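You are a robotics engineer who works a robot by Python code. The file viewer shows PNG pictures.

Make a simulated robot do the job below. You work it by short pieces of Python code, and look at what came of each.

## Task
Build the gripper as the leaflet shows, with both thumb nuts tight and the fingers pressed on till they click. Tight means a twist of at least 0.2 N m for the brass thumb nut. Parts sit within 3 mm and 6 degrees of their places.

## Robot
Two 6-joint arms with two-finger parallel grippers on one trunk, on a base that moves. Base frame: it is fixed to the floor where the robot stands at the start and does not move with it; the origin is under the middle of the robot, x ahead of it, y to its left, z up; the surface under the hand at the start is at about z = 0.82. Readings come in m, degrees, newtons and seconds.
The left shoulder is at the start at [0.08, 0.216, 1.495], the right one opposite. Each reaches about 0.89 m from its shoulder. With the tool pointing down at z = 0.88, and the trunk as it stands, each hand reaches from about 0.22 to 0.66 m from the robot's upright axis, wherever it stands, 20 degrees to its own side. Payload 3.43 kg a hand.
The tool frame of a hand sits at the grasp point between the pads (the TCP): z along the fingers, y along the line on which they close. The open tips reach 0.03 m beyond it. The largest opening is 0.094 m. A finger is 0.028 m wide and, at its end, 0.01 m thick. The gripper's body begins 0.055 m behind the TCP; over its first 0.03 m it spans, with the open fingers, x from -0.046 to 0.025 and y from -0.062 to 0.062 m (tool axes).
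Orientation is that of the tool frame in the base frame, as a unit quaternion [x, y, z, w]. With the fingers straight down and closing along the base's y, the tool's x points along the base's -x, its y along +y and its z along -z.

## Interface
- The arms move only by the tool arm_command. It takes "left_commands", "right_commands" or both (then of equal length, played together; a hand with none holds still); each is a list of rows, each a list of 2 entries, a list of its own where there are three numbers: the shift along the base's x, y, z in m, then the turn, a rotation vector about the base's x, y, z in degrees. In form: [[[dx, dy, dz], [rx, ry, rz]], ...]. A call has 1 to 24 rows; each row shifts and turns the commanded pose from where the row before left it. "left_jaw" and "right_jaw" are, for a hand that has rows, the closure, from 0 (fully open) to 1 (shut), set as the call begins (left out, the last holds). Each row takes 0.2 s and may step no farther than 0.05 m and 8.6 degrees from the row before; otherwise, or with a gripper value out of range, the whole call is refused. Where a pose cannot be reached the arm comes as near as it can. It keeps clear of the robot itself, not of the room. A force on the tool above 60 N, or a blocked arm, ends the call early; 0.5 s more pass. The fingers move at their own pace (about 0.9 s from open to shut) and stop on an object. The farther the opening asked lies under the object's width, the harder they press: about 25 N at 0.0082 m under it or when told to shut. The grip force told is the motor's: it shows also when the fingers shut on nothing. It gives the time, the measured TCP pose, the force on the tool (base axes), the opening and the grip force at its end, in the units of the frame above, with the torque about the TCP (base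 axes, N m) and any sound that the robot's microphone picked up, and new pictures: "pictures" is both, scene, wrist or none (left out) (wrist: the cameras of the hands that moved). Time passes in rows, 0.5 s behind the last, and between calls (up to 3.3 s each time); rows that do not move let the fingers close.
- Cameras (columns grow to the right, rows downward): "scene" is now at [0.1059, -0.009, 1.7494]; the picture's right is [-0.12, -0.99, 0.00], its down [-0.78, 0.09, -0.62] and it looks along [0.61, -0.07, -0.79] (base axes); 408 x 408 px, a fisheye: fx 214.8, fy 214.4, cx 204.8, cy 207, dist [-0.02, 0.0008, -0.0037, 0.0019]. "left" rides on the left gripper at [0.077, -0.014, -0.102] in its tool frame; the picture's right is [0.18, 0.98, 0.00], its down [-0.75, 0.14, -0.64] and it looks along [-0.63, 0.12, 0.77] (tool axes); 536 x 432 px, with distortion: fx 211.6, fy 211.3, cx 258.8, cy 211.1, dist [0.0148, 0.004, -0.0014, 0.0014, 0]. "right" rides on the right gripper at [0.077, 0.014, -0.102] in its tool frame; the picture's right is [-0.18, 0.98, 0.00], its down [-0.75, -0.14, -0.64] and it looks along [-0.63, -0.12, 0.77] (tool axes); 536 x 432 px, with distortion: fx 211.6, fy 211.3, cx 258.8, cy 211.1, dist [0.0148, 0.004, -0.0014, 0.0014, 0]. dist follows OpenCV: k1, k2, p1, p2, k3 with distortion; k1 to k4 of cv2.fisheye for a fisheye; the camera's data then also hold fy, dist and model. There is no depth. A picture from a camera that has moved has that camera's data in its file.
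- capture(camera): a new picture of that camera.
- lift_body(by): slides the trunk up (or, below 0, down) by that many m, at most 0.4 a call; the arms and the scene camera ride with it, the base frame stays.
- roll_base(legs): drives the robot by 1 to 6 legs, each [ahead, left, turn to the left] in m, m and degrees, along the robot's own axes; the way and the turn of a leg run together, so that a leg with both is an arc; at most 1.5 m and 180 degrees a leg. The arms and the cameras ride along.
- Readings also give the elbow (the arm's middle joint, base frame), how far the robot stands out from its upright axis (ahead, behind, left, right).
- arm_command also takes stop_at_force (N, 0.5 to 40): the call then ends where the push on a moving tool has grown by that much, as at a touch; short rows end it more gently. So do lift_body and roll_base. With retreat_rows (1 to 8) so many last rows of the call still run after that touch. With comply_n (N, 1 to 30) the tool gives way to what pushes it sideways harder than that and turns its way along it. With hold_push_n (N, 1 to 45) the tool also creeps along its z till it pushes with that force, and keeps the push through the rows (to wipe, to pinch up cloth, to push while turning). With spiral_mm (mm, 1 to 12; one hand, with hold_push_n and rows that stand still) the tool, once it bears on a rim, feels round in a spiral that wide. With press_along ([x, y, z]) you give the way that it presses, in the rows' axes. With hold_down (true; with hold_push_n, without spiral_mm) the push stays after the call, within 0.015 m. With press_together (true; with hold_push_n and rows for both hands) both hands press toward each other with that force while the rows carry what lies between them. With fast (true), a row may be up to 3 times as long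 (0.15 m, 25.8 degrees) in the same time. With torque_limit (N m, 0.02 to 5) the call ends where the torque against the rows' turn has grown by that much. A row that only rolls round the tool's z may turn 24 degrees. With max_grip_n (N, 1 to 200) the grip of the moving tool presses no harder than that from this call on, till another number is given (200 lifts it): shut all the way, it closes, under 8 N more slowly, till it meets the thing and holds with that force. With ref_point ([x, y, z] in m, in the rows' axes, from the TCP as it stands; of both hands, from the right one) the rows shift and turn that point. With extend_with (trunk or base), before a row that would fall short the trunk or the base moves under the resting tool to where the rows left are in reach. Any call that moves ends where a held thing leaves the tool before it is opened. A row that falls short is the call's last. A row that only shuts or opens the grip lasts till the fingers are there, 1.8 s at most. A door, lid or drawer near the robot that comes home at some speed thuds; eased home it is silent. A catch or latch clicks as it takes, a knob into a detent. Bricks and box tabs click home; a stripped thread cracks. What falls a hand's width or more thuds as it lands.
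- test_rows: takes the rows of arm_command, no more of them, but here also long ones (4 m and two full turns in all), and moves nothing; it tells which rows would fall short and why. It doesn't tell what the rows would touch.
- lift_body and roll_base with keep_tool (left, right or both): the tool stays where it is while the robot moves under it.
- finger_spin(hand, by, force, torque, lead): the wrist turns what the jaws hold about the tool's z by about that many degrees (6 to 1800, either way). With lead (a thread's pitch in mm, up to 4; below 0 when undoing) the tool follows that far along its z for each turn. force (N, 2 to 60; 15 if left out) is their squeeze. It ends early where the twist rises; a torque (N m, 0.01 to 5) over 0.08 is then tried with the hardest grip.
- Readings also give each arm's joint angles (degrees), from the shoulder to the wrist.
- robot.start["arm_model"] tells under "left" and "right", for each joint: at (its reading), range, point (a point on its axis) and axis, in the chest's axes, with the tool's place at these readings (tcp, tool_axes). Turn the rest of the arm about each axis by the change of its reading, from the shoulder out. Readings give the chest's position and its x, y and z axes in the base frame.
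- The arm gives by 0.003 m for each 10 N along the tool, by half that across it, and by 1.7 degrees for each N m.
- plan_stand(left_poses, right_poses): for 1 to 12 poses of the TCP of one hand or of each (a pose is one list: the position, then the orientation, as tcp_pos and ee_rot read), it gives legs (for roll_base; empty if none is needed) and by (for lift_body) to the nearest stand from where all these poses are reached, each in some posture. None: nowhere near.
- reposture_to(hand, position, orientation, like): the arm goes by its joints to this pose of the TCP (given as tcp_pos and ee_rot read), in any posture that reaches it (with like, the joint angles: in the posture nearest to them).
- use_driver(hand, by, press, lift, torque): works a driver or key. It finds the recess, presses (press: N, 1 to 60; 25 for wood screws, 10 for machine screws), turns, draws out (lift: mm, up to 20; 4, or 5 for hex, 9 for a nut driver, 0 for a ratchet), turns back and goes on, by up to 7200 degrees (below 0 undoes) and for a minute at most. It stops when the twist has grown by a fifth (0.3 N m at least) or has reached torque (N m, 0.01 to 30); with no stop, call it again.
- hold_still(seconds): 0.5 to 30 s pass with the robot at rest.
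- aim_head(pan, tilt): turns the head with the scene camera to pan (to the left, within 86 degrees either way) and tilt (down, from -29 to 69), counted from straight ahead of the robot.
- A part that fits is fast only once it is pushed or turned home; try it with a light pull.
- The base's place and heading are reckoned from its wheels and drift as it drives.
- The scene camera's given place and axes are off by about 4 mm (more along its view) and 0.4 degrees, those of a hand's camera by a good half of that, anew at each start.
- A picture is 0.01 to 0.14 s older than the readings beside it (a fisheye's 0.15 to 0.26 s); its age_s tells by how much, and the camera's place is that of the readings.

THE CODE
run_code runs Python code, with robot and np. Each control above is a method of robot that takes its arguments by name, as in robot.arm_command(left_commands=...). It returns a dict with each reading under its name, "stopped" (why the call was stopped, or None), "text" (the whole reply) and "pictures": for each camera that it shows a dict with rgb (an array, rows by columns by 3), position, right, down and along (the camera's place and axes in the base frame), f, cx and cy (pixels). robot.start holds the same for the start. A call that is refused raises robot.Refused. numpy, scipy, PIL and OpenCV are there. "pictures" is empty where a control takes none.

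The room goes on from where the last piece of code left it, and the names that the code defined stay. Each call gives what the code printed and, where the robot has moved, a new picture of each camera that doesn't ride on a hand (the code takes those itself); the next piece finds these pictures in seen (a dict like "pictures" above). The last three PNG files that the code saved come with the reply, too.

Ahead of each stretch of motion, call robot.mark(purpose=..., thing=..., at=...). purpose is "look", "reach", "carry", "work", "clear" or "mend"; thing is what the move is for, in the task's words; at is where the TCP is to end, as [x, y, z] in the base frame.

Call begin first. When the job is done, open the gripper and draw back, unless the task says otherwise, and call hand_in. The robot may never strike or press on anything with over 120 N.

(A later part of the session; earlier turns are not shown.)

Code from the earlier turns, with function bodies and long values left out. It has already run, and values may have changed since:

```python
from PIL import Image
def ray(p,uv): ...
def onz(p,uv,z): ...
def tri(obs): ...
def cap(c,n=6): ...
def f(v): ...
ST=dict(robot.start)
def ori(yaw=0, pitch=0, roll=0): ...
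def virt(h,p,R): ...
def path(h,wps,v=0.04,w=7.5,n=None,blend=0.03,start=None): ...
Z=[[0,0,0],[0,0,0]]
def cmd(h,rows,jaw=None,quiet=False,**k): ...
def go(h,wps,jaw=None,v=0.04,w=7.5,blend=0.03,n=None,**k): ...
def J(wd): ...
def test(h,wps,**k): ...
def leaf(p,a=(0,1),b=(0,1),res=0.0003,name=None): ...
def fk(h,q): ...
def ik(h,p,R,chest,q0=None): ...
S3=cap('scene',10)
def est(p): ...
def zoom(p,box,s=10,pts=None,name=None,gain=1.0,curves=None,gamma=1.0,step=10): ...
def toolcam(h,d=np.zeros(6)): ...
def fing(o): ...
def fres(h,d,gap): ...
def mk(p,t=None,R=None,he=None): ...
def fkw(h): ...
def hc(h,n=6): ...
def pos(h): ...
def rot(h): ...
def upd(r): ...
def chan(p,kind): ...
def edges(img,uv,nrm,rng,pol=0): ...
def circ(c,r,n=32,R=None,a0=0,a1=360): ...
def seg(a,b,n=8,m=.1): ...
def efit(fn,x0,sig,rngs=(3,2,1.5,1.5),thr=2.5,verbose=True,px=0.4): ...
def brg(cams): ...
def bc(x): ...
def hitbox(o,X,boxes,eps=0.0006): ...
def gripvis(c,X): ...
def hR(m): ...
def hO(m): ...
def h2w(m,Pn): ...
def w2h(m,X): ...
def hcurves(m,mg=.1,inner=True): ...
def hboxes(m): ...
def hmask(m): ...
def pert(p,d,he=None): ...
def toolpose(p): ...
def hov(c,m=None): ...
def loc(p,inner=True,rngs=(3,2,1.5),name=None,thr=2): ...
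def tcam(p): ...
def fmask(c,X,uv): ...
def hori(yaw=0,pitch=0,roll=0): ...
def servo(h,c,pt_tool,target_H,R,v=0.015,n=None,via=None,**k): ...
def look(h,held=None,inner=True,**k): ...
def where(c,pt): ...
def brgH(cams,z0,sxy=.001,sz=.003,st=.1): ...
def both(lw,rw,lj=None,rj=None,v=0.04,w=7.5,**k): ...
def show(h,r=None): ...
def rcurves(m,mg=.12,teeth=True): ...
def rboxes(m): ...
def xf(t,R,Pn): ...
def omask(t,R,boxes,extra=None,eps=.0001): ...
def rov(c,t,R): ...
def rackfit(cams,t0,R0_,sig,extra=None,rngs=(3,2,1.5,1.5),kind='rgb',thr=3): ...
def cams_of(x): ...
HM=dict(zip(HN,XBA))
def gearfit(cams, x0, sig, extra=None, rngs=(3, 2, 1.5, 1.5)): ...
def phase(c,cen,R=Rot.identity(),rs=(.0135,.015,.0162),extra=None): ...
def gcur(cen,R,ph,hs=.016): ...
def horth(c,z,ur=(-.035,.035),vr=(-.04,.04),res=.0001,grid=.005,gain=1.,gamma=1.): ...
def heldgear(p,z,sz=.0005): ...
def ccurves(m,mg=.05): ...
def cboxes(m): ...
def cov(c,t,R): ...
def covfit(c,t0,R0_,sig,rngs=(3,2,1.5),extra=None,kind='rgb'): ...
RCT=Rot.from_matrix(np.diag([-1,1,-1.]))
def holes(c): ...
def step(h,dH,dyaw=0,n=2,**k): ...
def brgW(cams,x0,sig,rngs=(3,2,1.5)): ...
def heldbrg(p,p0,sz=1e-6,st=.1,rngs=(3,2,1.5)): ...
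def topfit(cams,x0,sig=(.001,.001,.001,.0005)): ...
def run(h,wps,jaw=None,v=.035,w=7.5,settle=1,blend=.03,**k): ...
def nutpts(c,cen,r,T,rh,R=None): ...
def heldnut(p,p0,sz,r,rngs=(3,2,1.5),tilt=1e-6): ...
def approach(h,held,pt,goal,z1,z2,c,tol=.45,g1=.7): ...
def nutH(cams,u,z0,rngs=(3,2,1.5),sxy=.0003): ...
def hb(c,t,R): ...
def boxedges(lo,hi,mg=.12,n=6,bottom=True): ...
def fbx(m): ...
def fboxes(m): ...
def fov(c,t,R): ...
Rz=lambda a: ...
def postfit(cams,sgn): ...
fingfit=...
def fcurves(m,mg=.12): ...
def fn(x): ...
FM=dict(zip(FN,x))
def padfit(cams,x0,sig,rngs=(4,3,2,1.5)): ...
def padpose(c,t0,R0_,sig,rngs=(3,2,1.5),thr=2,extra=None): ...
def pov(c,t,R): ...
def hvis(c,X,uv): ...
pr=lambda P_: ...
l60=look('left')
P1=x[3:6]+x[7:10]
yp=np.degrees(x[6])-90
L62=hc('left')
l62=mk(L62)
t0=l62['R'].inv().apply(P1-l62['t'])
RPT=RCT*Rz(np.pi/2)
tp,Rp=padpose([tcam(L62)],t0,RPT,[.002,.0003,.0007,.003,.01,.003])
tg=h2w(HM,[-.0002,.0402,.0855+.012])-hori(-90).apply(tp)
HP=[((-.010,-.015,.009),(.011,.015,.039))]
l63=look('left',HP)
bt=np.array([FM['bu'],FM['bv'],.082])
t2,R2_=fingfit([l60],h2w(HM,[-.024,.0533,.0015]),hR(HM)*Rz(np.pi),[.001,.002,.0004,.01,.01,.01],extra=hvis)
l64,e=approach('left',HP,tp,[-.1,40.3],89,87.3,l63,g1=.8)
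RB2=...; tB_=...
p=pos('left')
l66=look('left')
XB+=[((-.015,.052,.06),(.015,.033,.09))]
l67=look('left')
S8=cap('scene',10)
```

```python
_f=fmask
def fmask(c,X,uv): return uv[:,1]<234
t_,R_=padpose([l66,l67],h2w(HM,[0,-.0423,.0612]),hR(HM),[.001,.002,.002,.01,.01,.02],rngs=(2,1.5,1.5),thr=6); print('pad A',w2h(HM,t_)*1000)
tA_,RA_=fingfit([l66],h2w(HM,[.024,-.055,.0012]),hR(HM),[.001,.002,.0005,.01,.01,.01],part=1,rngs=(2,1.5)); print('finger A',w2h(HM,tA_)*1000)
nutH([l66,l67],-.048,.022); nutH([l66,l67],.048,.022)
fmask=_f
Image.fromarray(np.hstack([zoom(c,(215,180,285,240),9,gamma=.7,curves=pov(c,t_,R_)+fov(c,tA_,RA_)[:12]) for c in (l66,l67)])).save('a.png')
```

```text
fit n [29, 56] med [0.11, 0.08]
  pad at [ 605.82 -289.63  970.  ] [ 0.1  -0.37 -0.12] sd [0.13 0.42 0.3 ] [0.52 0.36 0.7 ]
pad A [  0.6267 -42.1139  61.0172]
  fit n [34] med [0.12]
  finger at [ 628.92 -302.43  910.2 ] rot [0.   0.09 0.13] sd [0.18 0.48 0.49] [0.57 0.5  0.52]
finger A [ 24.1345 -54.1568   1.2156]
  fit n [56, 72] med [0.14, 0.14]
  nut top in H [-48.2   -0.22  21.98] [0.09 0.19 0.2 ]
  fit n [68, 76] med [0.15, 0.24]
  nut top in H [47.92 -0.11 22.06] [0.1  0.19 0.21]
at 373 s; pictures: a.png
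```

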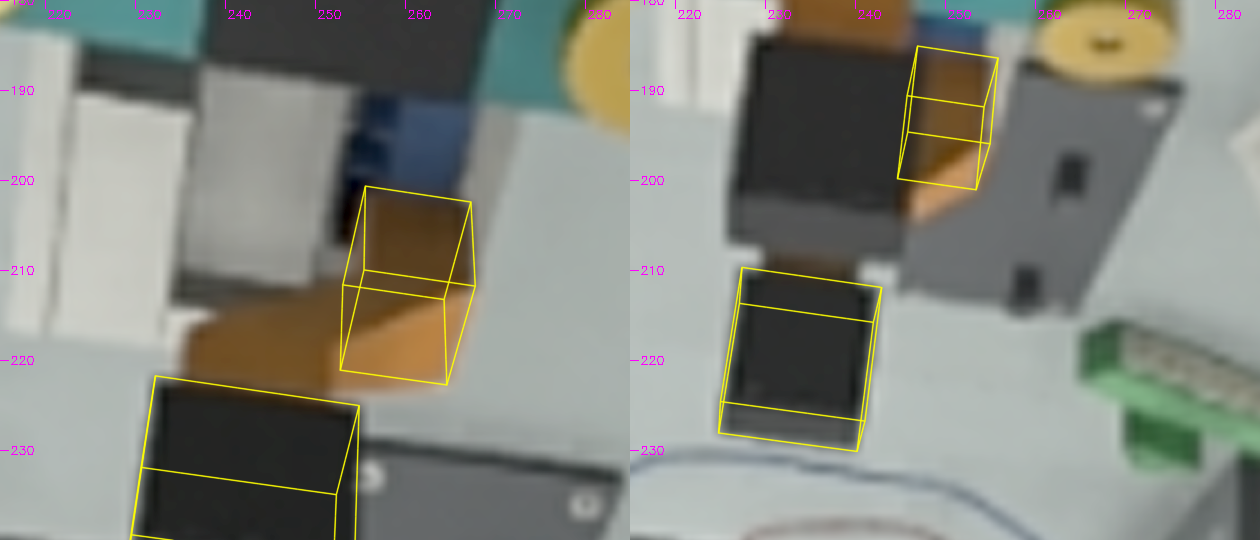

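Request:
hand_in()

```text
Handed in.
```

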